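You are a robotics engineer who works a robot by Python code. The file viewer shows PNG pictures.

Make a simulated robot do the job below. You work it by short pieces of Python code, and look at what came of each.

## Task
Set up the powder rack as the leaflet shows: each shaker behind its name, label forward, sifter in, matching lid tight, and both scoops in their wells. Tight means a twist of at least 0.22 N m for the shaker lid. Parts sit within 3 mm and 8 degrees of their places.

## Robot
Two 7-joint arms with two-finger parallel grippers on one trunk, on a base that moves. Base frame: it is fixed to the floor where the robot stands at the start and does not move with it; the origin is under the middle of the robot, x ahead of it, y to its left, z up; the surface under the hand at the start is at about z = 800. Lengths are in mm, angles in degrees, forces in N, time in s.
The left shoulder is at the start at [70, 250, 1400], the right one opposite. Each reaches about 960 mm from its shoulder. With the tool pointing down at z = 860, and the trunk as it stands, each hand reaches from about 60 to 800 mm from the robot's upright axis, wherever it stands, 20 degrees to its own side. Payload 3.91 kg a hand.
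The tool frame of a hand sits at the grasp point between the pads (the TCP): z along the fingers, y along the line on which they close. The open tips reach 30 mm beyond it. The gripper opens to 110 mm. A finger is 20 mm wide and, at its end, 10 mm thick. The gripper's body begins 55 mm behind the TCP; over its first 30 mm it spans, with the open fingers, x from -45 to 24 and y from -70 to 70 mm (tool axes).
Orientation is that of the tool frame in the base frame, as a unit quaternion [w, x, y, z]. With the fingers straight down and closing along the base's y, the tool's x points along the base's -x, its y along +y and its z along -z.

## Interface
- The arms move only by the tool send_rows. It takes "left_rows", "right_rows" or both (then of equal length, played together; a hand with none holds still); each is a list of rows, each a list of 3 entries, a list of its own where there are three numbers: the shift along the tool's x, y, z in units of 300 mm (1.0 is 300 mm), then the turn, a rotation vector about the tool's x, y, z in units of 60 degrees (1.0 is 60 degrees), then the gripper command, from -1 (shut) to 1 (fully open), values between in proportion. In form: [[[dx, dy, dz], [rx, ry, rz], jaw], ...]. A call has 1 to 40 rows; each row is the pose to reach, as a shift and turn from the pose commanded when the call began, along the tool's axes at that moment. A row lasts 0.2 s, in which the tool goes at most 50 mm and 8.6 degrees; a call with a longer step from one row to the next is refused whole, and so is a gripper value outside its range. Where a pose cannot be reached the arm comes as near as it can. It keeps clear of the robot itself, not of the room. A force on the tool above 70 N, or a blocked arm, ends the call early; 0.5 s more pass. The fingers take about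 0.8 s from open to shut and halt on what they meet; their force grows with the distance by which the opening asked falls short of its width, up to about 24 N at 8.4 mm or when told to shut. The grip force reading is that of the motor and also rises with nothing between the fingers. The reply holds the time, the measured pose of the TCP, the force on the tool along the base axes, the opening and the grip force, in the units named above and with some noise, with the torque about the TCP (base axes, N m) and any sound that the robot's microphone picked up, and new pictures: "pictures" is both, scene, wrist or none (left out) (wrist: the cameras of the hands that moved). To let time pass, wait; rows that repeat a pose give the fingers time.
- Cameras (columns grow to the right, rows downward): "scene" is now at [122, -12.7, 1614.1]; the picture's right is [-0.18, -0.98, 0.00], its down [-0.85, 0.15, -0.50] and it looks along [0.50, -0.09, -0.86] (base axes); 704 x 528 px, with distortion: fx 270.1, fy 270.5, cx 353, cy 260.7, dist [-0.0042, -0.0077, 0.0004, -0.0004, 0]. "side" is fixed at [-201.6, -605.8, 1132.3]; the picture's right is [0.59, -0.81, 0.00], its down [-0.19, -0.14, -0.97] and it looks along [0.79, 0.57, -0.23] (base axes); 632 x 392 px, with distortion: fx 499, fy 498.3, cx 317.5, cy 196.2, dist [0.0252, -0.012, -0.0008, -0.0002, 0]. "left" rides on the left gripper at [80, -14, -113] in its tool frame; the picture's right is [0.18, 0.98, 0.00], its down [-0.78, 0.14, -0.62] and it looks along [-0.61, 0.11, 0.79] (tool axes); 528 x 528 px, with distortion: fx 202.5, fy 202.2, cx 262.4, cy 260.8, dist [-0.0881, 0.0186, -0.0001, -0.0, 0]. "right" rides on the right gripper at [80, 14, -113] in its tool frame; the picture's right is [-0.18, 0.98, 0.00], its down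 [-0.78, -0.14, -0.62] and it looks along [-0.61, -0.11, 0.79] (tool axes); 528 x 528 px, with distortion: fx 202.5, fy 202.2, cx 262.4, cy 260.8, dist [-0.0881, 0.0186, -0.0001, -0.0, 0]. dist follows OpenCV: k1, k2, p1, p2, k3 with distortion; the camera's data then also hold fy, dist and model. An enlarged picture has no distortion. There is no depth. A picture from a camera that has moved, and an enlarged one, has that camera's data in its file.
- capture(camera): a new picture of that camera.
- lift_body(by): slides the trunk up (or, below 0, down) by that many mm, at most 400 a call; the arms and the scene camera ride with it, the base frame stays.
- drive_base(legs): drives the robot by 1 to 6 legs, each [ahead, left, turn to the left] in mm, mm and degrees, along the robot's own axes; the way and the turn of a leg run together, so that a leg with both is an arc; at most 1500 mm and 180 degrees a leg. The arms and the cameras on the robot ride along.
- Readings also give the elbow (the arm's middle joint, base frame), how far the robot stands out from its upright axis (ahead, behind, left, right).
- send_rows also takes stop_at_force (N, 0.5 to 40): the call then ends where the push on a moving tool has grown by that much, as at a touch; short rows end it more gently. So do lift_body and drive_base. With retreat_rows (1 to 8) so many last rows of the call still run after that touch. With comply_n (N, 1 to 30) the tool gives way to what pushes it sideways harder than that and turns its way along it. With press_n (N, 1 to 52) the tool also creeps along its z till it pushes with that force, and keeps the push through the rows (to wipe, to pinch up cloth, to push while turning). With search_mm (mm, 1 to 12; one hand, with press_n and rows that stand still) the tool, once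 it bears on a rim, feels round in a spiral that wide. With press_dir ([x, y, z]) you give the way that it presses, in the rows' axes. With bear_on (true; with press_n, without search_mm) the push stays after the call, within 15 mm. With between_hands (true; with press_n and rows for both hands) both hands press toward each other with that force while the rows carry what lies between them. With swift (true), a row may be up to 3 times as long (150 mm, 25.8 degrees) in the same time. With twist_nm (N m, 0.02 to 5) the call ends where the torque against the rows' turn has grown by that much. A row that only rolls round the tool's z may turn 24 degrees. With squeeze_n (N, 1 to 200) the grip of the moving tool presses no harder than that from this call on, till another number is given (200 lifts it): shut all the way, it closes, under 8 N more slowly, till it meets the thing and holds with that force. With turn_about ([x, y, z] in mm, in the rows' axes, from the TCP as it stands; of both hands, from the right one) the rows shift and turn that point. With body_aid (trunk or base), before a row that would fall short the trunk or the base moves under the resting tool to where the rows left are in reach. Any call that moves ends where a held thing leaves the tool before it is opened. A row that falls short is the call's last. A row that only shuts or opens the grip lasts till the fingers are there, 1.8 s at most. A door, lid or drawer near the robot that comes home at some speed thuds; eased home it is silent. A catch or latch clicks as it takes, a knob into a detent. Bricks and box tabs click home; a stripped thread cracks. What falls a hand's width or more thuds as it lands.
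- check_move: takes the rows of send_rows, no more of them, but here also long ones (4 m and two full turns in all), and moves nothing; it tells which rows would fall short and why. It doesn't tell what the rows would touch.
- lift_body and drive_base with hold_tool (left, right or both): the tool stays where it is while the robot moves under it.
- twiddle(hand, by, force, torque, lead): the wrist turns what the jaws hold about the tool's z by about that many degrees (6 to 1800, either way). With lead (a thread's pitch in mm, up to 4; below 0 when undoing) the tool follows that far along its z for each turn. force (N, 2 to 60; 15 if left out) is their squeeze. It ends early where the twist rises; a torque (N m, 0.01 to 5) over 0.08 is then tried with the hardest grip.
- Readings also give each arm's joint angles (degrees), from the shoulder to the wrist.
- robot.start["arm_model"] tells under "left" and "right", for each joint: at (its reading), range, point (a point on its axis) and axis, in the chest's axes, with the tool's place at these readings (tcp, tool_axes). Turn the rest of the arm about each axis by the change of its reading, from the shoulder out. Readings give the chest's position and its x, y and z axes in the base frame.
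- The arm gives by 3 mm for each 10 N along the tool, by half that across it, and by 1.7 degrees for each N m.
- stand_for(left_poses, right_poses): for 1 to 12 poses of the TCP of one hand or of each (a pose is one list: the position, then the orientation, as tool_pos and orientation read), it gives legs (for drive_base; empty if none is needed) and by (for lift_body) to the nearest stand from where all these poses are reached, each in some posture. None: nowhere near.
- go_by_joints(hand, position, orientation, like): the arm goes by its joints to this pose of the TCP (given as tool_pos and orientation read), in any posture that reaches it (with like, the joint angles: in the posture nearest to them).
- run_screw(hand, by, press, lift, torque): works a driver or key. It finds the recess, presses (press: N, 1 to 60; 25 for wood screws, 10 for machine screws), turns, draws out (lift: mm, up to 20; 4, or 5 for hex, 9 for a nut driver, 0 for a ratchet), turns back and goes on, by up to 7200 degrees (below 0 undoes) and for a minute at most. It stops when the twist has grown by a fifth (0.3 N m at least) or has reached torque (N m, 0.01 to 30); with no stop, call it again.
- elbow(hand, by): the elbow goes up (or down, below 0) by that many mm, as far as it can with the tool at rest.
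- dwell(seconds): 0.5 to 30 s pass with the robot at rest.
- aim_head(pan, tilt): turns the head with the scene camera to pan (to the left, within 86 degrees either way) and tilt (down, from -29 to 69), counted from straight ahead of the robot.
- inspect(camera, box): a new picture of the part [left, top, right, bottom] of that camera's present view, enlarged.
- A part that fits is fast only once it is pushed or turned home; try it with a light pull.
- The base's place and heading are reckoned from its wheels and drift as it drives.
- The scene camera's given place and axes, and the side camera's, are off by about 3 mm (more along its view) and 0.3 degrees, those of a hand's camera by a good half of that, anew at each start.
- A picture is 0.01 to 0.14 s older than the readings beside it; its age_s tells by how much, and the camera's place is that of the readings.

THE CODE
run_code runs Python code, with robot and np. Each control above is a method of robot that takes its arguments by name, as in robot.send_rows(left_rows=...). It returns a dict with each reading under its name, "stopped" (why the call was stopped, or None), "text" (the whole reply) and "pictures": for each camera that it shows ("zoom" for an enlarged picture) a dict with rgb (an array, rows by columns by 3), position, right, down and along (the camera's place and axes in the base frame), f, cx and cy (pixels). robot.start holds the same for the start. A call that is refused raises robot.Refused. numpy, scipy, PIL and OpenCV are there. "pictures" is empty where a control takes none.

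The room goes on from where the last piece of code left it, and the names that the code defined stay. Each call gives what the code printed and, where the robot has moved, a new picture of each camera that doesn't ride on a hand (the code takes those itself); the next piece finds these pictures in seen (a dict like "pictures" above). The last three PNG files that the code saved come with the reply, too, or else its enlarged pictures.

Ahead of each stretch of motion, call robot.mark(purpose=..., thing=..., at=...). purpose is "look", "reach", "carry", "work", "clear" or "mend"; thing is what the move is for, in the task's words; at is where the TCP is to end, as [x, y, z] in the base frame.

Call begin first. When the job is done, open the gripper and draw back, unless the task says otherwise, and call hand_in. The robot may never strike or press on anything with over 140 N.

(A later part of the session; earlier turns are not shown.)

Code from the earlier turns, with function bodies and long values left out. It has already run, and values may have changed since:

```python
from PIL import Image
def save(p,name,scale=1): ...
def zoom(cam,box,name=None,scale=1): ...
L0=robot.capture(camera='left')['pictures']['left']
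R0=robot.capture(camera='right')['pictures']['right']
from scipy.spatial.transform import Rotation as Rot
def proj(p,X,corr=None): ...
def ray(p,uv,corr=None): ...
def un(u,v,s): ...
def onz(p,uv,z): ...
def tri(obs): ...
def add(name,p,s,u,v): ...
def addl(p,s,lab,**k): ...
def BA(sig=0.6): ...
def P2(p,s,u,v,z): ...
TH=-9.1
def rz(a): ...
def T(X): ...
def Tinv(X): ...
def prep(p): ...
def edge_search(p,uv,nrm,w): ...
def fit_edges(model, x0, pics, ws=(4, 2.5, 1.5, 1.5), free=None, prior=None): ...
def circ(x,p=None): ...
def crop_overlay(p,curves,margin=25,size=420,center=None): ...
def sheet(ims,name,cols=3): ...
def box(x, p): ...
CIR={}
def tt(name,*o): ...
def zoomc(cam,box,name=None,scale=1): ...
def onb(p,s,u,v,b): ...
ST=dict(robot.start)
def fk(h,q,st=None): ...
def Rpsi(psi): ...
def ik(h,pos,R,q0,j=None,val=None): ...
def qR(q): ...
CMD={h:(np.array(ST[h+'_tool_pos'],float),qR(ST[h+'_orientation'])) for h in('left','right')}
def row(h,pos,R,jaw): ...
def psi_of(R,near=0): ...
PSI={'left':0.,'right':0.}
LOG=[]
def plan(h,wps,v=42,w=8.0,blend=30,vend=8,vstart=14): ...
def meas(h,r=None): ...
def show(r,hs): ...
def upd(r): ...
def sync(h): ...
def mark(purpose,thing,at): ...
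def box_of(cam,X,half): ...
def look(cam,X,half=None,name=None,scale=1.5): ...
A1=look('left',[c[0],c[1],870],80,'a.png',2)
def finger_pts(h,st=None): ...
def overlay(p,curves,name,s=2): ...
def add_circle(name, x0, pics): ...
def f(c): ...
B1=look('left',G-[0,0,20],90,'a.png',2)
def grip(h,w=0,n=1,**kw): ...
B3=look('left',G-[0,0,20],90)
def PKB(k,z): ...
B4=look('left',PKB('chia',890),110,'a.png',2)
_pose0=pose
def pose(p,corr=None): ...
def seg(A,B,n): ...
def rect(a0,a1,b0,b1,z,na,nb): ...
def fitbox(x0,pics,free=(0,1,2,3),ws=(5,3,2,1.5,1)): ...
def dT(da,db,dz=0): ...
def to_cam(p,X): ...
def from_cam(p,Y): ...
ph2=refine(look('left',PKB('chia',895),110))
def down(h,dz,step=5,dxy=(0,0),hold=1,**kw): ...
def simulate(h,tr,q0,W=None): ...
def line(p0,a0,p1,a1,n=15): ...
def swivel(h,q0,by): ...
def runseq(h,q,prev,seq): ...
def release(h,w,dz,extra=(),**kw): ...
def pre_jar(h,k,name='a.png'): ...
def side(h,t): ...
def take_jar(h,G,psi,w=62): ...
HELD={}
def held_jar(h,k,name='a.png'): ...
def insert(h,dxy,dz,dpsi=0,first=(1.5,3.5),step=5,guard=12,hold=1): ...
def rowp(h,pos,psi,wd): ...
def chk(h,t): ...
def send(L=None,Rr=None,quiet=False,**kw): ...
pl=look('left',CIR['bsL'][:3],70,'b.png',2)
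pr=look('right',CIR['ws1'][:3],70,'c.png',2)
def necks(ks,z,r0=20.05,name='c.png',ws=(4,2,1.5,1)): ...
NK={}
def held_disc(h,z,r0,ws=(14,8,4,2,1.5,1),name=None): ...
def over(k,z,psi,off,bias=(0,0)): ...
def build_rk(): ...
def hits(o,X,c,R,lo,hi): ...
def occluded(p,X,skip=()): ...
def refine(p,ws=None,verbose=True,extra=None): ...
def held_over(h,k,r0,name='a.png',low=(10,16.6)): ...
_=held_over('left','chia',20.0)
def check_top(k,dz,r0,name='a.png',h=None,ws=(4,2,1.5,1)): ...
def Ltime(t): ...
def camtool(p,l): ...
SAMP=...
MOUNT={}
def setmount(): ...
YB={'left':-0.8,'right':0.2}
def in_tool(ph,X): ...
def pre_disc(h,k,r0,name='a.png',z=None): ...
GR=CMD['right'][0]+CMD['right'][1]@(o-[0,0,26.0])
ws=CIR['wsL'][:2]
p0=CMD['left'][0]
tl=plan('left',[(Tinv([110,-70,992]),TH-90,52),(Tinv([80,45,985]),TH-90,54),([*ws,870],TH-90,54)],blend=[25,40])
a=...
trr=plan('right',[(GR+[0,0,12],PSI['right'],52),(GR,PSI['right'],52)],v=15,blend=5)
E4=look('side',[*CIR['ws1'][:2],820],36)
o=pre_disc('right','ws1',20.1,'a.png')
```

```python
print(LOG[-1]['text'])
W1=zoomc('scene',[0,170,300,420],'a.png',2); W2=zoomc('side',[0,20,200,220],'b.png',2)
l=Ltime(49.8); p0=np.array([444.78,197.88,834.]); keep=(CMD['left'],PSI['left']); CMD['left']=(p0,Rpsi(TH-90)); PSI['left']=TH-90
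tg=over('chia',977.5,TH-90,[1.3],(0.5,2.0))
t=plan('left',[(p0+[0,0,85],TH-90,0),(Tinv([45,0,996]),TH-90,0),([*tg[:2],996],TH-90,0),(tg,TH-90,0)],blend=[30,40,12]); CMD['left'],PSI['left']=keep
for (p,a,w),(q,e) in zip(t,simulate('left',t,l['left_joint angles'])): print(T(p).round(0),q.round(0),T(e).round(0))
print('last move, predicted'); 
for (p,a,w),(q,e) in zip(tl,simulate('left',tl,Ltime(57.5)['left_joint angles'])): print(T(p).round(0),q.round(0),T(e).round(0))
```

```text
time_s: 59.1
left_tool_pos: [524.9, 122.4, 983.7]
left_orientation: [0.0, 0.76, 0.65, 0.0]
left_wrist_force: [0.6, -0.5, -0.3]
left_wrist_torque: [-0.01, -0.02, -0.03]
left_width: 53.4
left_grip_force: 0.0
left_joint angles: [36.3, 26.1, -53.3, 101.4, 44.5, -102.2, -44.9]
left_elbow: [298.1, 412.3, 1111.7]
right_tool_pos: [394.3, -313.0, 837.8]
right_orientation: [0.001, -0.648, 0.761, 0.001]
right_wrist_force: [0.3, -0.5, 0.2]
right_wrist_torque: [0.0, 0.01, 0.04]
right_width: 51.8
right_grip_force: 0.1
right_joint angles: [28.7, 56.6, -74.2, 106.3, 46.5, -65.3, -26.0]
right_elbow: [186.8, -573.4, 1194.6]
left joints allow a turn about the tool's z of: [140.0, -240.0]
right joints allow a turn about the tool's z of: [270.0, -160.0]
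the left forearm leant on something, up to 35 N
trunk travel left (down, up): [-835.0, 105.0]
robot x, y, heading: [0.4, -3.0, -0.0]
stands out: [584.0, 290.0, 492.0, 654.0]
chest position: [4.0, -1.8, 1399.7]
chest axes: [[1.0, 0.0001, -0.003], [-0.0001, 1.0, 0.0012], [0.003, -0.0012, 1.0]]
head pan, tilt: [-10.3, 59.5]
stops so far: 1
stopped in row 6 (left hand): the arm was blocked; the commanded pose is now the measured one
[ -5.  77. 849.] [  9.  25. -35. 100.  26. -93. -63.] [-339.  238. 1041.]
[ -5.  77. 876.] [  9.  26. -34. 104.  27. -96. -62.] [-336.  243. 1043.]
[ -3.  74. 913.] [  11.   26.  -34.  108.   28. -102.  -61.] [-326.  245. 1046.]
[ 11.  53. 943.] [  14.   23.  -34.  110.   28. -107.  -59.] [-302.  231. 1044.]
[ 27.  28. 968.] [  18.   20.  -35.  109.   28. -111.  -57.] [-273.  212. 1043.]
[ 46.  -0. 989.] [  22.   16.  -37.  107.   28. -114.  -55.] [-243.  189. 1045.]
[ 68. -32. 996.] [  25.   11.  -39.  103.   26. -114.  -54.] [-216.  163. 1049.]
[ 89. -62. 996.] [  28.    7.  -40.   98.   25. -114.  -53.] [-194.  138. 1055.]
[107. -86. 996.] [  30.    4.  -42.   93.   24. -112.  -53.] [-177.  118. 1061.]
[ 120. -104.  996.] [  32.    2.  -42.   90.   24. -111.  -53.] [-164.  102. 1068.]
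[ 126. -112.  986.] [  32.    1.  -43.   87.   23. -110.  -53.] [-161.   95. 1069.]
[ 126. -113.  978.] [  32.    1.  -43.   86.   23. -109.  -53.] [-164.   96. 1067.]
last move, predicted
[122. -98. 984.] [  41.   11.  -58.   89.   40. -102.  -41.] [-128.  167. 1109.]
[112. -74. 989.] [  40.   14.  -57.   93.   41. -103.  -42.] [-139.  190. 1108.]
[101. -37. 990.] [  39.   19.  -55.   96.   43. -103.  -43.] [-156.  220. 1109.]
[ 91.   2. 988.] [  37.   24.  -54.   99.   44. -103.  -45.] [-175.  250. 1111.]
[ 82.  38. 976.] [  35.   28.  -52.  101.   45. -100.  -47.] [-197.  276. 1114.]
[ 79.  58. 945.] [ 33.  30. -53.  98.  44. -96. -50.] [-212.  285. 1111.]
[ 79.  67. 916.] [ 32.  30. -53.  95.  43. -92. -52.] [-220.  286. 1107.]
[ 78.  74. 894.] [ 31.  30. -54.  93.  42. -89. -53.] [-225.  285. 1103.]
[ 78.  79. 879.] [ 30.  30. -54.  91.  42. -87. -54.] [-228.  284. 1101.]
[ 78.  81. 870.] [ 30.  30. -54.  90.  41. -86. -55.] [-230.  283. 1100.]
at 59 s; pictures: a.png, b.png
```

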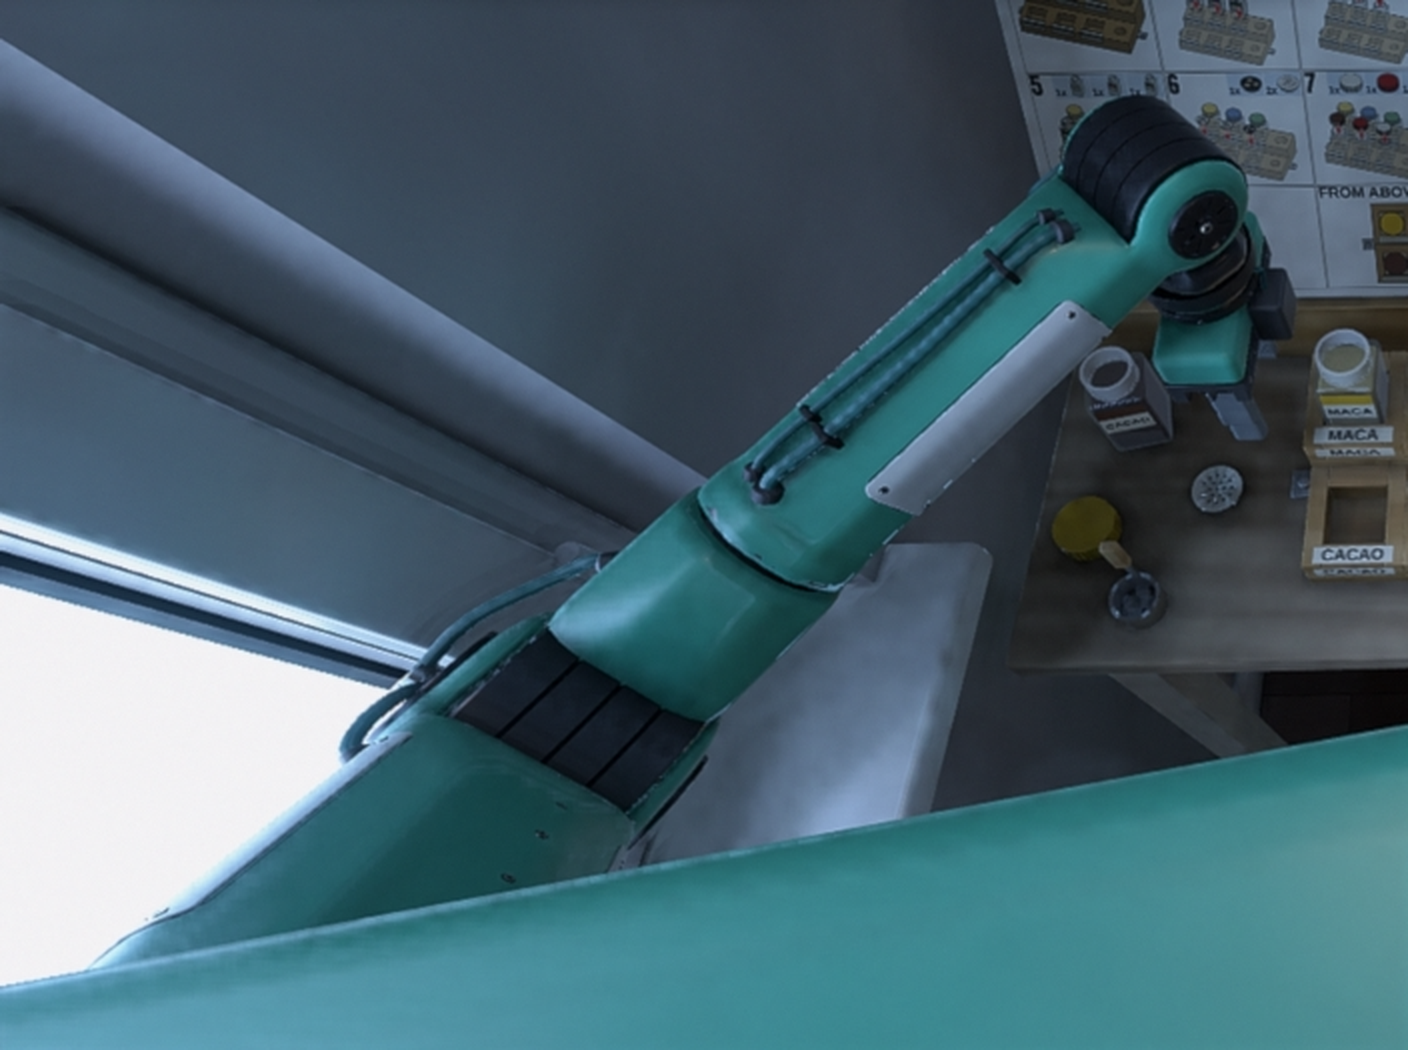

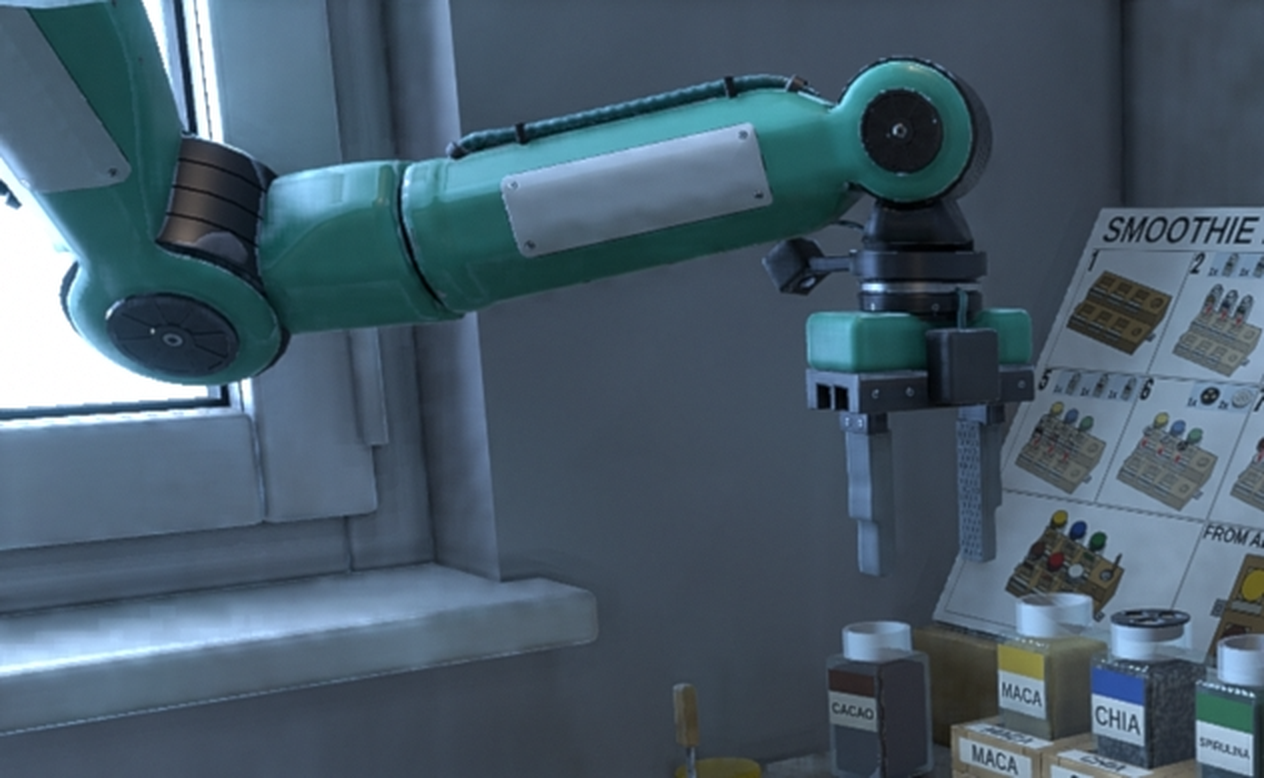

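```python
def elbow_report(h,t,q0=None,verbose=False):
    s=simulate(h,t,ST[h+'_joint angles'] if q0 is None else q0); E=np.array([T(e) for q,e in s]); Q=np.array([q for q,e in s]); out={}
    dc=[]
    for (p,a,w),e in zip(t,E):
        wv=T(p)[:2]; u=(wv-e[:2])/np.linalg.norm(wv-e[:2]); rel=np.array([-40,255])-e[:2]; dc.append(u[0]*rel[1]-u[1]*rel[0])
    out=dict(maxb=round(E[:,1].max()),minz=round(E[:,2].min()),j6=round(Q[:,5].min()),j7=(round(Q[:,6].min()),round(Q[:,6].max())),j2=round(Q[:,1].min()),corner=round(min(dc)),end=E[-1].round(0),q=Q[-1].round(0))
    if verbose: print(h,out)
    return out,Q[-1]
def safe_left(t):
    o,_=elbow_report('left',t,verbose=True); return o['maxb']<=244 and o['j6']>=-110 and o['corner']>=85 and o['minz']>=1005
def chain(h,q,start,legs):
    keep=(CMD[h],PSI[h]); CMD[h]=(np.array(start[0],float),Rpsi(start[1])); PSI[h]=start[1]
    for nm,wps in legs:
        t=plan(h,[(Tinv(X),a,50) for X,a in wps]); o,q=elbow_report(h,t,q); print('  ',nm,o); CMD[h]=(t[-1][0],Rpsi(t[-1][1])); PSI[h]=t[-1][1]
    CMD[h],PSI[h]=keep
legs=[('wsL',[([78,81,900],-9),([78,81,835],-9)]),('maca',[([85,75,930],-9),([115,20,984],-9),([125.6,-37.4,984],-9),([125.6,-37.4,967],-9)]),
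('yellow',[([125.6,-37.4,984],-9),([95,50,975],-9),([50,179,900],-9),([46,179,833],-9)]),('lid',[([50,170,930],0),([115,30,990],90),([125.6,-37.4,990],110),([125.6,-37.4,962],110)]),
('turn',[([125.6,-37.4,960],-190)]),('cacao',[([125.6,-37.4,995],-190),([135,60,990],-60),([143,153,945],3),([143,153,884],3)]),('pk',[([135,140,950],3),([42,-37,945],-9),([42,-37,896],-9)]),('scoop',[([42,-37,950],-9),([0,129,930],-9),([0,129,890],-9)])]
for by in (0,-20,-40):
    q=swivel('left',ST['left_joint angles'],by); print(by,q.round(0),T(fk('left',q)[2][3]).round(0))
    chain('left',q,(CMD['left'][0],PSI['left']),legs)
```

```text
0 [  36.   26.  -53.  101.   44. -102.  -45.] [-186.  264. 1112.]
   wsL {'maxb': 261, 'minz': 1042, 'j6': -102, 'j7': (-43, 22), 'j2': 19, 'corner': 93, 'end': array([-271.,  205., 1042.]), 'q': array([ 18.,  19., -34.,  85.,  25., -90.,  21.])}
   maca {'maxb': 213, 'minz': 1043, 'j6': -110, 'j7': (22, 31), 'j2': 7, 'corner': 120, 'end': array([-186.,  138., 1060.]), 'q': array([  29.,    7.,  -38.,   90.,   24., -108.,   31.])}
   yellow {'maxb': 268, 'minz': 1055, 'j6': -110, 'j7': (14, 31), 'j2': 8, 'corner': 53, 'end': array([-314.,  259., 1055.]), 'q': array([ 13.,  28., -28.,  88.,  30., -88.,  14.])}
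   lid {'maxb': 262, 'minz': 1028, 'j6': -116, 'j7': (16, 124), 'j2': -14, 'corner': 56, 'end': array([-226.,   -7., 1040.]), 'q': array([  19.,  -14.,  -13.,   89.,   -9., -111.,  124.])}
   turn {'maxb': 250, 'minz': 1037, 'j6': -111, 'j7': (-127, 121), 'j2': -13, 'corner': 55, 'end': array([-107.,  250., 1176.]), 'q': array([  53.,   23.,  -76.,   89.,   56.,  -88., -127.])}
   cacao {'maxb': 267, 'minz': 1083, 'j6': -101, 'j7': (-126, 29), 'j2': 23, 'corner': 49, 'end': array([-216.,  245., 1083.]), 'q': array([ 29.,  23., -35.,  77.,  34., -91.,  28.])}
   pk {'maxb': 251, 'minz': 1043, 'j6': -105, 'j7': (29, 40), 'j2': 16, 'corner': 54, 'end': array([-250.,  187., 1043.]), 'q': array([  21.,   16.,  -47.,   97.,   26., -100.,   39.])}
   scoop {'maxb': 301, 'minz': 1044, 'j6': -106, 'j7': (29, 40), 'j2': 16, 'corner': 94, 'end': array([-330.,  297., 1076.]), 'q': array([ 13.,  35., -36., 104.,  35., -93.,  29.])}
-20 [  32.   23.  -48.  101.   40. -106.  -49.] [-198.  244. 1092.]
   wsL {'maxb': 241, 'minz': 1028, 'j6': -105, 'j7': (-47, 16), 'j2': 14, 'corner': 109, 'end': array([-281.,  174., 1028.]), 'q': array([ 15.,  14., -27.,  85.,  19., -92.,  16.])}
   maca {'maxb': 178, 'minz': 1029, 'j6': -113, 'j7': (16, 25), 'j2': 3, 'corner': 137, 'end': array([-198.,  107., 1048.]), 'q': array([  26.,    3.,  -32.,   90.,   17., -110.,   25.])}
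   yellow {'maxb': 233, 'minz': 1037, 'j6': -113, 'j7': (9, 25), 'j2': 3, 'corner': 63, 'end': array([-321.,  225., 1037.]), 'q': array([ 11.,  22., -20.,  88.,  24., -91.,   9.])}
   lid {'maxb': 226, 'minz': 1022, 'j6': -116, 'j7': (10, 116), 'j2': -20, 'corner': 66, 'end': array([-230.,  -48., 1049.]), 'q': array([  18.,  -20.,   -6.,   89.,  -18., -109.,  116.])}
   turn {'maxb': 241, 'minz': 1037, 'j6': -111, 'j7': (-130, 113), 'j2': -19, 'corner': 68, 'end': array([-118.,  241., 1157.]), 'q': array([  49.,   21.,  -70.,   89.,   52.,  -91., -130.])}
   cacao {'maxb': 251, 'minz': 1062, 'j6': -105, 'j7': (-128, 23), 'j2': 18, 'corner': 64, 'end': array([-223.,  210., 1062.]), 'q': array([ 26.,  18., -25.,  77.,  26., -95.,  22.])}
   pk {'maxb': 214, 'minz': 1024, 'j6': -109, 'j7': (23, 32), 'j2': 11, 'corner': 73, 'end': array([-273.,  149., 1024.]), 'q': array([  16.,   11.,  -39.,   97.,   19., -103.,   32.])}
   scoop {'maxb': 255, 'minz': 1025, 'j6': -109, 'j7': (21, 32), 'j2': 11, 'corner': 105, 'end': array([-348.,  253., 1047.]), 'q': array([  8.,  27., -26., 104.,  28., -98.,  21.])}
-40 [  29.   19.  -42.  101.   34. -109.  -53.] [-210.  219. 1072.]
   wsL {'maxb': 215, 'minz': 1018, 'j6': -108, 'j7': (-51, 10), 'j2': 8, 'corner': 128, 'end': array([-288.,  137., 1018.]), 'q': array([ 13.,   8., -19.,  85.,  12., -94.,   9.])}
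   maca {'maxb': 139, 'minz': 1018, 'j6': -114, 'j7': (10, 18), 'j2': -2, 'corner': 154, 'end': array([-209.,   71., 1040.]), 'q': array([  23.,   -2.,  -25.,   90.,    8., -111.,   18.])}
   yellow {'maxb': 192, 'minz': 1022, 'j6': -114, 'j7': (2, 18), 'j2': -2, 'corner': 73, 'end': array([-324.,  186., 1022.]), 'q': array([  9.,  16., -12.,  88.,  18., -93.,   2.])}
   lid {'maxb': 186, 'minz': 1017, 'j6': -115, 'j7': (4, 110), 'j2': -27, 'corner': 75, 'end': array([-231.,  -88., 1065.]), 'q': array([  17.,  -27.,    1.,   89.,  -27., -106.,  110.])}
   turn {'maxb': 230, 'minz': 1037, 'j6': -111, 'j7': (-132, 107), 'j2': -26, 'corner': 83, 'end': array([-131.,  230., 1136.]), 'q': array([  45.,   20.,  -64.,   89.,   48.,  -94., -132.])}
   cacao {'maxb': 234, 'minz': 1046, 'j6': -109, 'j7': (-131, 16), 'j2': 11, 'corner': 80, 'end': array([-226.,  168., 1046.]), 'q': array([ 23.,  11., -15.,  77.,  16., -97.,  15.])}
   pk {'maxb': 169, 'minz': 1011, 'j6': -112, 'j7': (16, 23), 'j2': 4, 'corner': 95, 'end': array([-294.,  100., 1011.]), 'q': array([  11.,    4.,  -30.,   97.,    9., -105.,   23.])}
   scoop {'maxb': 198, 'minz': 1012, 'j6': -112, 'j7': (12, 23), 'j2': 4, 'corner': 116, 'end': array([-360.,  196., 1022.]), 'q': array([   4.,   19.,  -17.,  104.,   19., -102.,   12.])}
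at 59 s; pictures: none, as the robot has not moved
```

```python
keepc=list(ST['chest position'])
for up in (60,100):
    ST['chest position']=[keepc[0],keepc[1],keepc[2]+up]
    for by in (-40,-55,-65):
        q=swivel('left',ST['left_joint angles'],by); print('UP',up,'by',by,q.round(0),T(fk('left',q)[2][3]).round(0))
        chain('left',q,(CMD['left'][0]+[0,0,up],PSI['left']),legs)
    for nm,X in (('chip',[685.5,-357.4,884]),('brown',[698,-232,833]),('green',[600,-233,833]),('maca top',PKB('maca',980))):
        print(nm,np.linalg.norm(np.array(X)+[0,0,190]-np.array([70,-250,1400+up])).round())
ST['chest position']=keepc
```

```text
.,   7., -96.,  21.])}
   scoop {'maxb': 190, 'minz': 1069, 'j6': -103, 'j7': (10, 21), 'j2': 3, 'corner': 118, 'end': array([-366.,  188., 1079.]), 'q': array([  3.,  18., -18.,  96.,  18., -93.,  10.])}
UP 60 by -55 [  26.   16.  -37.  101.   29. -111.  -58.] [-220.  195. 1117.]
   wsL {'maxb': 191, 'minz': 1072, 'j6': -111, 'j7': (-56, 4), 'j2': 3, 'corner': 145, 'end': array([-289.,  102., 1073.]), 'q': array([ 12.,   3., -14.,  75.,   6., -86.,   4.])}
   maca {'maxb': 103, 'minz': 1073, 'j6': -106, 'j7': (4, 12), 'j2': -7, 'corner': 168, 'end': array([-231.,   40., 1091.]), 'q': array([  19.,   -7.,  -20.,   83.,    1., -103.,   12.])}
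   yellow {'maxb': 154, 'minz': 1074, 'j6': -106, 'j7': (-4, 12), 'j2': -6, 'corner': 82, 'end': array([-320.,  150., 1074.]), 'q': array([  8.,  10.,  -8.,  78.,  11., -85.,  -4.])}
   lid {'maxb': 149, 'minz': 1070, 'j6': -105, 'j7': (-2, 107), 'j2': -30, 'corner': 84, 'end': array([-238., -107., 1132.]), 'q': array([ 16., -30.,   8.,  83., -31., -96., 107.])}
   turn {'maxb': 206, 'minz': 1091, 'j6': -102, 'j7': (-138, 103), 'j2': -29, 'corner': 112, 'end': array([-154.,  206., 1163.]), 'q': array([  39.,   17.,  -61.,   82.,   41.,  -90., -138.])}
   cacao {'maxb': 210, 'minz': 1097, 'j6': -103, 'j7': (-136, 9), 'j2': 5, 'corner': 109, 'end': array([-226.,  127., 1097.]), 'q': array([ 22.,   5.,  -8.,  69.,   8., -89.,   8.])}
   pk {'maxb': 126, 'minz': 1066, 'j6': -104, 'j7': (9, 14), 'j2': -3, 'corner': 116, 'end': array([-317.,   51., 1066.]), 'q': array([  6.,  -3., -23.,  89.,  -0., -96.,  14.])}
   scoop {'maxb': 142, 'minz': 1063, 'j6': -104, 'j7': (2, 14), 'j2': -3, 'corner': 125, 'end': array([-370.,  141., 1067.]), 'q': array([  1.,  10., -11.,  96.,  11., -95.,   2.])}
UP 60 by -65 [  24.   13.  -33.  101.   25. -113.  -61.] [-227.  175. 1108.]
   wsL {'maxb': 171, 'minz': 1071, 'j6': -112, 'j7': (-59, 0), 'j2': 0, 'corner': 158, 'end': array([-290.,   80., 1071.]), 'q': array([ 11.,   0.,  -9.,  75.,   2., -86.,   0.])}
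   maca {'maxb': 80, 'minz': 1071, 'j6': -106, 'j7': (0, 9), 'j2': -10, 'corner': 175, 'end': array([-235.,   18., 1092.]), 'q': array([  18.,  -10.,  -16.,   83.,   -4., -103.,    9.])}
   yellow {'maxb': 130, 'minz': 1070, 'j6': -107, 'j7': (-8, 8), 'j2': -9, 'corner': 87, 'end': array([-318.,  128., 1070.]), 'q': array([  8.,   7.,  -3.,  78.,   7., -86.,  -8.])}
   lid {'maxb': 126, 'minz': 1069, 'j6': -104, 'j7': (-6, 104), 'j2': -33, 'corner': 89, 'end': array([-234., -125., 1143.]), 'q': array([ 17., -33.,  12.,  83., -35., -94., 104.])}
   turn {'maxb': 195, 'minz': 1091, 'j6': -102, 'j7': (-140, 100), 'j2': -32, 'corner': 124, 'end': array([-163.,  195., 1152.]), 'q': array([  36.,   15.,  -57.,   82.,   38.,  -92., -140.])}
   cacao {'maxb': 198, 'minz': 1095, 'j6': -105, 'j7': (-138, 4), 'j2': 1, 'corner': 121, 'end': array([-224.,  103., 1095.]), 'q': array([ 21.,   1.,  -2.,  69.,   2., -90.,   4.])}
   pk {'maxb': 102, 'minz': 1067, 'j6': -103, 'j7': (5, 9), 'j2': -8, 'corner': 128, 'end': array([-324.,   20., 1067.]), 'q': array([  5.,  -7., -18.,  89.,  -6., -96.,   9.])}
   scoop {'maxb': 106, 'minz': 1061, 'j6': -104, 'j7': (-3, 8), 'j2': -8, 'corner': 128, 'end': array([-369.,  105., 1062.]), 'q': array([  0.,   5.,  -5.,  96.,   5., -96.,  -3.])}
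chip 734.0
brown 765.0
green 687.0
maca top 647.0
UP 100 by -40 [  29.   19.  -42.  101.   34. -109.  -53.] [-210.  219. 1172.]
   wsL {'maxb': 215, 'minz': 1117, 'j6': -108, 'j7': (-51, 8), 'j2': 6, 'corner': 128, 'end': array([-278.,  124., 1118.]), 'q': array([ 14.,   6., -21.,  67.,  11., -78.,   8.])}
   maca {'maxb': 131, 'minz': 1118, 'j6': -100, 'j7': (8, 17), 'j2': -2, 'corner': 158, 'end': array([-229.,   67., 1131.]), 'q': array([ 20.,  -2., -26.,  78.,   7., -97.,  17.])}
   yellow {'maxb': 182, 'minz': 1120, 'j6': -100, 'j7': (0, 17), 'j2': -2, 'corner': 76, 'end': array([-311.,  174., 1121.]), 'q': array([ 10.,  14., -15.,  70.,  17., -78.,   0.])}
   lid {'maxb': 175, 'minz': 1111, 'j6': -100, 'j7': (2, 112), 'j2': -24, 'corner': 78, 'end': array([-243.,  -74., 1154.]), 'q': array([ 15., -24.,   3.,  77., -24., -93., 112.])}
   turn {'maxb': 206, 'minz': 1129, 'j6': -97, 'j7': (-137, 109), 'j2': -24, 'corner': 108, 'end': array([-147.,  206., 1209.]), 'q': array([  40.,   17.,  -67.,   77.,   43.,  -83., -137.])}
   cacao {'maxb': 216, 'minz': 1143, 'j6': -96, 'j7': (-135, 13), 'j2': 9, 'corner': 100, 'end': array([-221.,  151., 1144.]), 'q': array([ 23.,   9., -16.,  61.,  14., -82.,  13.])}
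   pk {'maxb': 154, 'minz': 1108, 'j6': -97, 'j7': (13, 20), 'j2': 2, 'corner': 104, 'end': array([-307.,   86., 1108.]), 'q': array([  9.,   2., -29.,  83.,   6., -90.,  20.])}
   scoop {'maxb': 183, 'minz': 1108, 'j6': -97, 'j7': (9, 20), 'j2': 2, 'corner': 119, 'end': array([-365.,  180., 1116.]), 'q': array([  3.,  16., -19.,  90.,  17., -87.,   9.])}
UP 100 by -55 [  26.   16.  -37.  101.   29. -111.  -58.] [-220.  195. 1157.]
   wsL {'maxb': 191, 'minz': 1113, 'j6': -110, 'j7': (-56, 4), 'j2': 3, 'corner': 145, 'end': array([-281.,   99., 1115.]), 'q': array([ 13.,   3., -14.,  67.,   6., -79.,   3.])}
   maca {'maxb': 101, 'minz': 1113, 'j6': -101, 'j7': (3, 12), 'j2': -7, 'corner': 168, 'end': array([-236.,   39., 1129.]), 'q': array([ 18.,  -7., -20.,  78.,   0., -97.,  12.])}
   yellow {'maxb': 152, 'minz': 1113, 'j6': -101, 'j7': (-4, 12), 'j2': -6, 'corner': 83, 'end': array([-312.,  147., 1115.]), 'q': array([  9.,  10.,  -9.,  70.,  11., -79.,  -4.])}
   lid {'maxb': 147, 'minz': 1109, 'j6': -99, 'j7': (-3, 108), 'j2': -29, 'corner': 85, 'end': array([-239.,  -99., 1166.]), 'q': array([ 16., -29.,   9.,  77., -30., -90., 108.])}
   turn {'maxb': 195, 'minz': 1129, 'j6': -96, 'j7': (-140, 105), 'j2': -28, 'corner': 122, 'end': array([-160.,  195., 1194.]), 'q': array([  37.,   15.,  -61.,   77.,   39.,  -86., -140.])}
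   cacao {'maxb': 201, 'minz': 1137, 'j6': -98, 'j7': (-138, 8), 'j2': 4, 'corner': 116, 'end': array([-221.,  123., 1139.]), 'q': array([ 22.,   4.,  -8.,  61.,   7., -83.,   8.])}
   pk {'maxb': 123, 'minz': 1106, 'j6': -97, 'j7': (8, 13), 'j2': -3, 'corner': 118, 'end': array([-318.,   47., 1106.]), 'q': array([  6.,  -3., -22.,  83.,  -1., -90.,  13.])}
   scoop {'maxb': 137, 'minz': 1103, 'j6': -98, 'j7': (2, 13), 'j2': -3, 'corner': 125, 'end': array([-370.,  136., 1106.]), 'q': array([  1.,  10., -11.,  90.,  10., -89.,   2.])}
UP 100 by -65 [  24.   13.  -33.  101.   25. -113.  -61.] [-227.  175. 1148.]
   wsL {'maxb': 171, 'minz': 1111, 'j6': -112, 'j7': (-59, 0), 'j2': 0, 'corner': 158, 'end': array([-282.,   80., 1113.]), 'q': array([ 12.,  -0., -10.,  67.,   2., -79.,   0.])}
   maca {'maxb': 80, 'minz': 1112, 'j6': -101, 'j7': (0, 9), 'j2': -10, 'corner': 175, 'end': array([-240.,   18., 1130.]), 'q': array([ 17., -10., -16.,  78.,  -4., -97.,   9.])}
   yellow {'maxb': 130, 'minz': 1110, 'j6': -101, 'j7': (-8, 8), 'j2': -9, 'corner': 87, 'end': array([-310.,  128., 1111.]), 'q': array([  9.,   7.,  -4.,  70.,   8., -79.,  -8.])}
   lid {'maxb': 126, 'minz': 1108, 'j6': -98, 'j7': (-6, 105), 'j2': -32, 'corner': 89, 'end': array([-236., -115., 1177.]), 'q': array([ 17., -31.,  14.,  77., -34., -89., 105.])}
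   turn {'maxb': 184, 'minz': 1129, 'j6': -96, 'j7': (-142, 102), 'j2': -31, 'corner': 134, 'end': array([-169.,  184., 1183.]), 'q': array([  34.,   14.,  -57.,   77.,   36.,  -87., -142.])}
   cacao {'maxb': 189, 'minz': 1133, 'j6': -99, 'j7': (-140, 4), 'j2': 1, 'corner': 126, 'end': array([-219.,  102., 1137.]), 'q': array([ 22.,   1.,  -2.,  61.,   2., -83.,   4.])}
   pk {'maxb': 101, 'minz': 1108, 'j6': -97, 'j7': (4, 8), 'j2': -8, 'corner': 128, 'end': array([-324.,   18., 1108.]), 'q': array([  5.,  -8., -17.,  83.,  -6., -90.,   8.])}
   scoop {'maxb': 103, 'minz': 1101, 'j6': -98, 'j7': (-4, 8), 'j2': -8, 'corner': 128, 'end': array([-369.,  103., 1102.]), 'q': array([  0.,   5.,  -5.,  90.,   5., -90.,  -4.])}
chip 756.0
brown 789.0
green 713.0
maca top 666.0
at 59 s; pictures: none, as the robot has not moved
```

```python
mark('mend','left arm clear of the window',CMD['left'][0])
r=robot.elbow(hand='left',by=-52); upd(r); show(r,['left'])
mark('reach','white sifter',CMD['right'][0])
p0=CMD['right'][0]+CMD['right'][1]@np.array([0.5,0.8,0.8])
r=send(Rr=[(p0,PSI['right'],52),(p0,PSI['right'],0)]); assert 37<r['right_width']<42.5
def farcirc(x,p):
    o,_=pose(p)
    if id(p) not in farcirc.a: farcirc.a[id(p)]=np.arctan2(x[1]-o[1],x[0]-o[0])
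    an=farcirc.a[id(p)]+np.radians(np.linspace(-105,105,80)); c,s=np.cos(an),np.sin(an)
    return np.stack([x[0]+x[3]*c,x[1]+x[3]*s,x[2]+0*c],1),np.stack([-s,c,0*c],1)
def fit_disc(ph,c,r0,ws=(12,8,4,2,1.5,1),free=(0,1)):
    x,m=fit_edges(circ,[*c,r0],[ph],ws=ws[:3],free=[0,1]); farcirc.a={}
    return fit_edges(farcirc,x,[ph],ws=(4,2,1.5,1),free=list(free))
def held_disc(h,z,r0,name='b.png'):
    p,R=meas(h); ph=look(h,[p[0],p[1],z],70); SAMP[h].append(camtool(ph,ST)); setmount()
    x,m=fit_disc(ph,[p[0],p[1],z],r0); x2,m2=fit_disc(ph,x[:3],r0,ws=(2,2,2),free=(0,1,2))
    off=in_tool(ph,x[:3]); print('disc in tool',off,round(m,2),'| free z',in_tool(ph,x2[:3]),round(m2,2))
    HELD[h]=(to_cam(ph,x[:3]),off,ph,x)
    if name: Image.fromarray(crop_overlay(ph,[circ(x)[0][::2]],70,700)).save(name)
    return off
def pre_disc(h,k,r0,name='a.png',z=None):
    c=CIR[k][:3].copy()
    if z: c[2]=z
    ph=look(h,c,70); SAMP[h].append(camtool(ph,ST)); setmount()
    x,m=fit_disc(ph,c,r0); x2,m2=fit_disc(ph,x[:3],r0,ws=(2,2,2),free=(0,1,2))
    o=in_tool(ph,x[:3]); print(k,x,round(m,2),'in tool',o,'free z',in_tool(ph,x2[:3]),round(m2,2))
    if name: Image.fromarray(crop_overlay(ph,[circ(x)[0][::2]],110,700)).save(name)
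    return o
offR=held_disc('right',810.7,20.1)
mark('carry','white sifter',CMD['right'][0]+[0,0,50])
r=robot.lift_body(by=50,hold_tool='left'); upd(r); CMD['right']=(CMD['right'][0]+[0,0,50],CMD['right'][1]); show(r,['left','right'])
S0=robot.capture(camera='scene')['pictures']['scene']; S0['cam']='scene'; print(S0['position'])
```

```text
left pos [525.2 122.4 983.3] T [ 86.23  15.4  983.3 ] err [ 0.3  0.  -0.4] rot err [0.01 0.16 0.  ] psi -98.9 w 53.4 grip 0.1 F [-0.4, 0.0, -0.1] M [-0.01, 0.01, 0.01]
   q [25.9, 16.5, -37.2, 101.3, 30.1, -111.0, -57.1] elbowT [-221.32  199.27 1057.6 ]
t 60.1 stopped: None {'stops so far': 1} [4.0, -2.3, 1400.4] [0.4, -3.0, -0.0]
right pos [ 392.2 -311.7  836. ] T [  23.56 -434.27  836.  ] err [-1.23  1.66 -1.  ] rot err [-0.22  0.26 -0.07] psi 80.8 w 38.8 grip 23.4 F [0.2, 0.0, -0.3] M [0.0, -0.01, 0.03]
   q [28.7, 56.5, -74.3, 106.3, 46.3, -65.8, -25.8] elbowT [-136.39 -725.53 1194.8 ]
t 61.3 stopped: None {"right joints allow a turn about the tool's z of": [270.0, -160.0], 'stops so far': 1} [4.4, -1.5, 1400.0] [0.4, -3.0, -0.0]
disc in tool [ 0.95  0.02 25.39] 0.23 | free z [-0.   -0.13 26.66] 0.19
left pos [524.1 122.2 984. ] T [ 85.17  15.03 984.  ] err [-0.8 -0.2  0.3] rot err [0.09 0.07 0.  ] psi -98.9 w 53.4 grip 0.0 F [0.3, 0.6, 0.5] M [0.01, 0.0, 0.01]
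   q [23.4, 16.2, -38.3, 96.6, 27.4, -104.6, -58.9] elbowT [-233.45  192.17 1099.9 ]
right pos [ 393.1 -312.   885.5] T [  24.5  -434.42  885.5 ] err [-0.33  1.36 -1.5 ] rot err [-0.22  0.26 -0.07] psi 80.8 w 38.8 grip 24.0 F [-0.1, 0.3, -0.1] M [0.05, 0.01, 0.01]
   q [28.6, 56.5, -74.2, 106.4, 46.4, -65.8, -25.9] elbowT [-135.2  -724.73 1245.  ]
t 62.8 stopped: None {'stops so far': 1} [2.7, -0.3, 1448.0] [0.4, -3.0, -0.0]
[ 121.2  -13.6 1663.5]
at 63 s; pictures: scene, side, b.png
```

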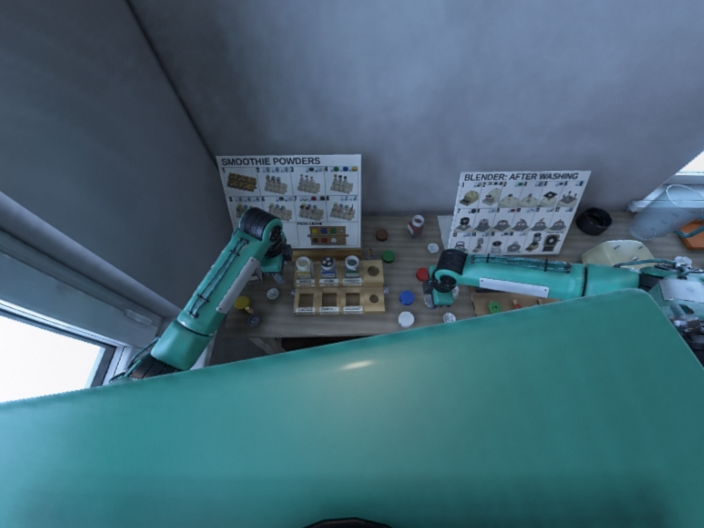

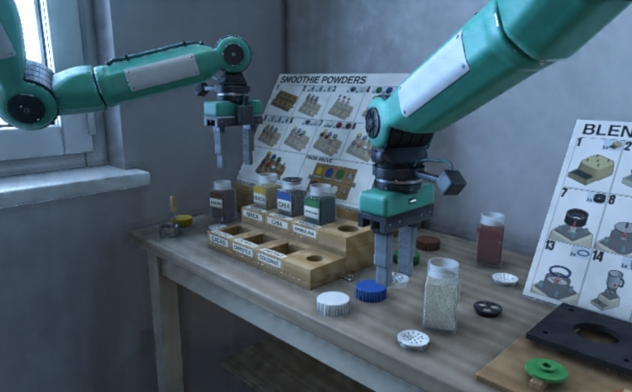

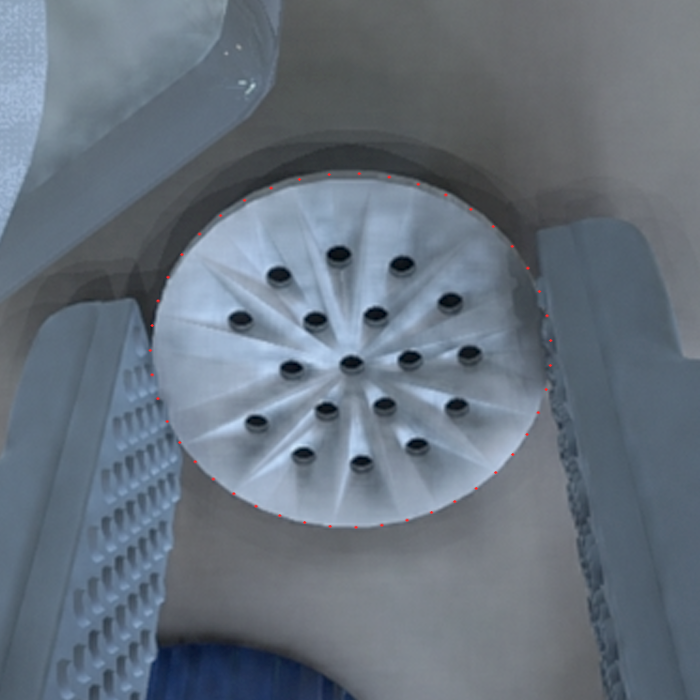

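```python
ws=CIR['wsL'][:2]
tl=plan('left',[([*ws,915],TH-10,54),([*ws,872],TH,54)],blend=25); assert safe_left(tl)
tgt=over('spir',979.0,TH+90,offR,(1.0,-0.8)); p0=CMD['right'][0]
trr=plan('right',[(Tinv([45,-400,960]),TH+90,0),(Tinv([115,-230,996]),TH+90,0),([*tgt[:2],996],TH+90,0),(tgt,TH+90,0)],blend=[40,30,12])
for p,a,w in trr: print(T(p).round(0),end=' ')
assert chk('right',trr) and chk('left',tl)
mark('carry','white sifter',tgt-[0,0,10])
r=send(L=tl,Rr=trr)
_=held_over('right','spir',20.1)
oL=pre_disc('left','wsL',20.1,'c.png')
```

```text
left {'maxb': 190, 'minz': 1061, 'j6': -104, 'j7': (-57, 4), 'j2': 4, 'corner': 149, 'end': array([-292.,  108., 1061.]), 'q': array([ 12.,   4., -14.,  83.,   7., -93.,   4.])}
[  29. -429.  901.] [  35. -417.  925.] [  47. -395.  954.] [  61. -360.  968.] [  76. -324.  976.] [  92. -287.  984.] [ 106. -253.  991.] [ 116. -224.  995.] [ 123. -201.  996.] [ 126. -189.  988.] [ 127. -189.  979.] check right every row is in reach
check left every row is in reach
left pos [527.1 189.  873.5] T [ 77.57  81.46 873.5 ] err [-0.43  0.27  1.5 ] rot err [-0.34  0.03 -0.42] psi -9.1 w 53.4 grip 0.1 F [0.2, 0.5, 0.2] M [0.01, -0.01, 0.01]
   q [10.6, 4.1, -14.0, 84.3, 6.8, -93.4, 4.1] elbowT [-297.53  107.26 1061.7 ]
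right pos [533.  -84.5 979.2] T [ 126.65 -187.66  979.2 ] err [0.3  1.29 0.2 ] rot err [ 0.15 -0.17 -0.14] psi 80.9 w 38.8 grip 23.8 F [-0.3, -0.5, -0.3] M [0.04, 0.02, 0.03]
   q [46.0, 25.2, -72.5, 92.7, 50.7, -87.7, -18.9] elbowT [ -13.65 -530.77 1198.4 ]
t 66.8 stopped: None {"left joints allow a turn about the tool's z of": [210.0, -60.0], "right joints allow a turn about the tool's z of": [230.0, -160.0], 'stops so far': 1} [4.4, -0.3, 1450.5] [0.4, -3.0, -0.0]
refine right [ 0.41 -0.7   0.49  0.2   0.1   0.14] n 176 inl 175 med 0.23
refine scene [ 0.19 -0.01  0.01  0.   -0.   -0.  ] n 198 inl 193 med 0.27
refine side [ 0.25  0.15  0.36 -0.02  0.    0.01] n 134 inl 123 med 0.3
held top by hand cam - neck [-0.96  0.74 15.08]
  refit [-0.89  0.66 15.08] 0.48
  fixed cams [-0.61  1.11 14.82] 0.44
wsL [527.97 188.34 810.52  20.1 ] 0.12 in tool [-1.21  1.32 63.23] free z [-1.54  1.38 63.79] 0.14
at 67 s; pictures: scene, side, a.png, c.png
```

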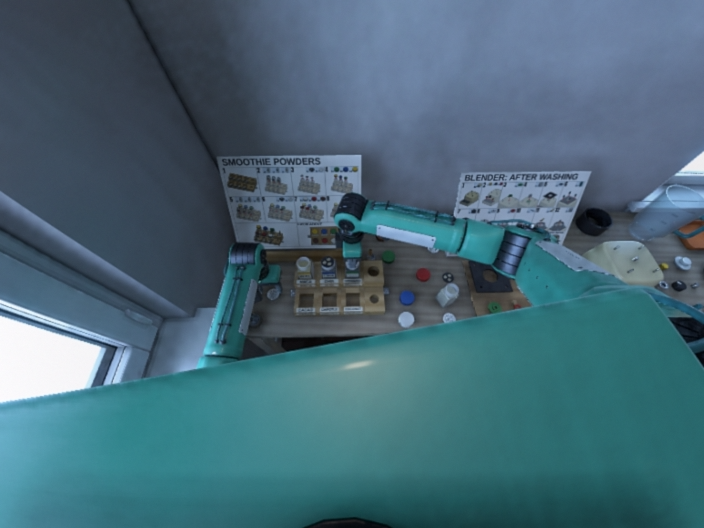

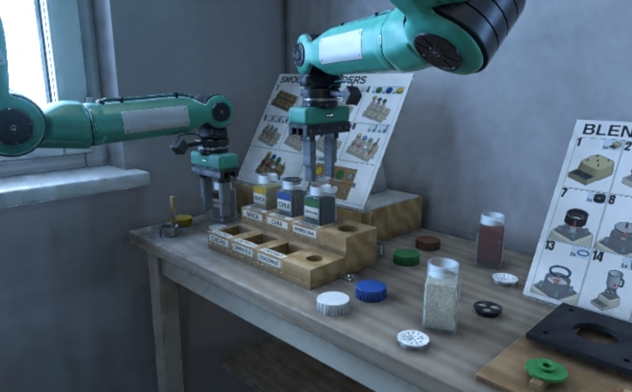

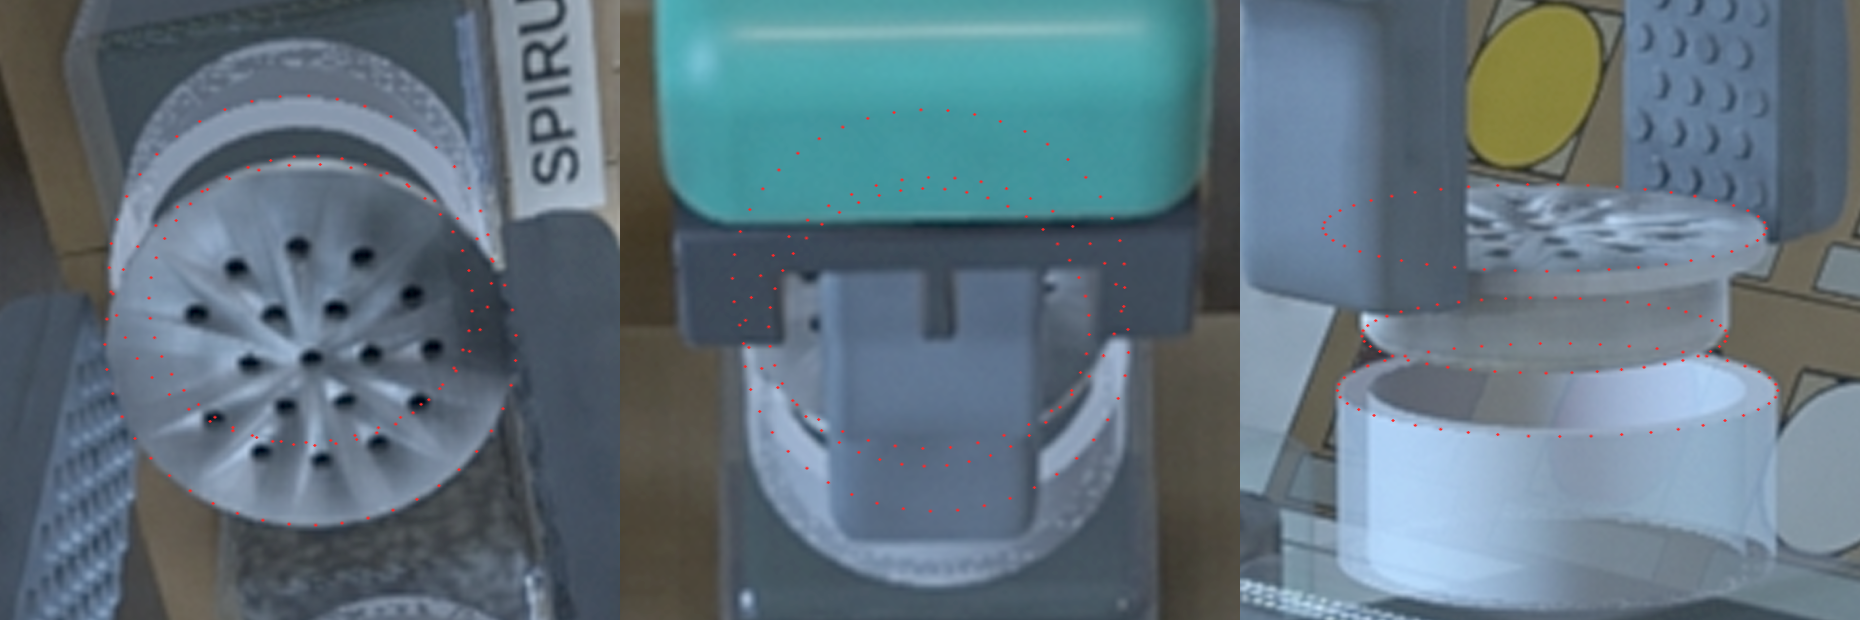

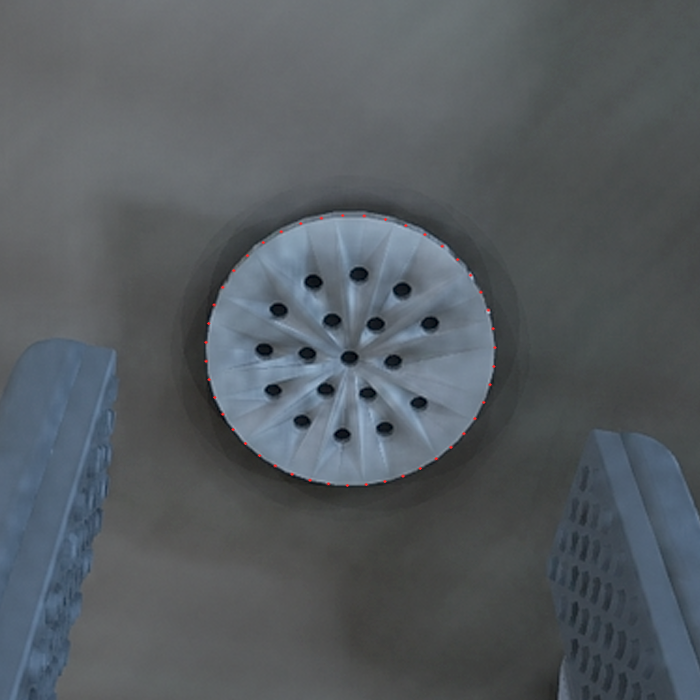

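```python
r=insert('right',(0.8,-0.9),11.2,first=(0.7,2.0),step=3,guard=6,hold=1)
_=held_over('right','spir',20.1)
```

```text
right pos [532.5 -86.8 968.3] T [ 126.52 -190.01  968.3 ] err [-0.84  0.01  0.5 ] rot err [ 0.31 -0.19 -0.14] psi 80.9 w 38.8 grip 24.1 F [0.5, -0.6, 1.9] M [0.0, 0.03, -0.02]
   q [45.4, 25.1, -72.8, 91.4, 50.1, -86.4, -19.5] elbowT [ -13.95 -531.42 1195.5 ]
t 68.5 stopped: None {"right joints allow a turn about the tool's z of": [230.0, -160.0], 'stops so far': 1} [4.2, -0.3, 1450.6] [0.4, -3.0, -0.0]
refine right [-0.91 -0.17 -0.75  0.02  0.15  0.14] n 161 inl 158 med 0.25
refine scene [ 0.3   0.01 -0.09  0.   -0.01 -0.  ] n 198 inl 196 med 0.27
refine side [ 0.25  0.16  0.35 -0.02  0.    0.01] n 134 inl 121 med 0.31
held top by hand cam - neck [-0.44 -0.81  3.39]
  refit [-0.26 -0.6   3.39] 0.29
  fixed cams [-0.49 -0.46  3.16] 0.43
at 69 s; pictures: scene, side, a.png
```

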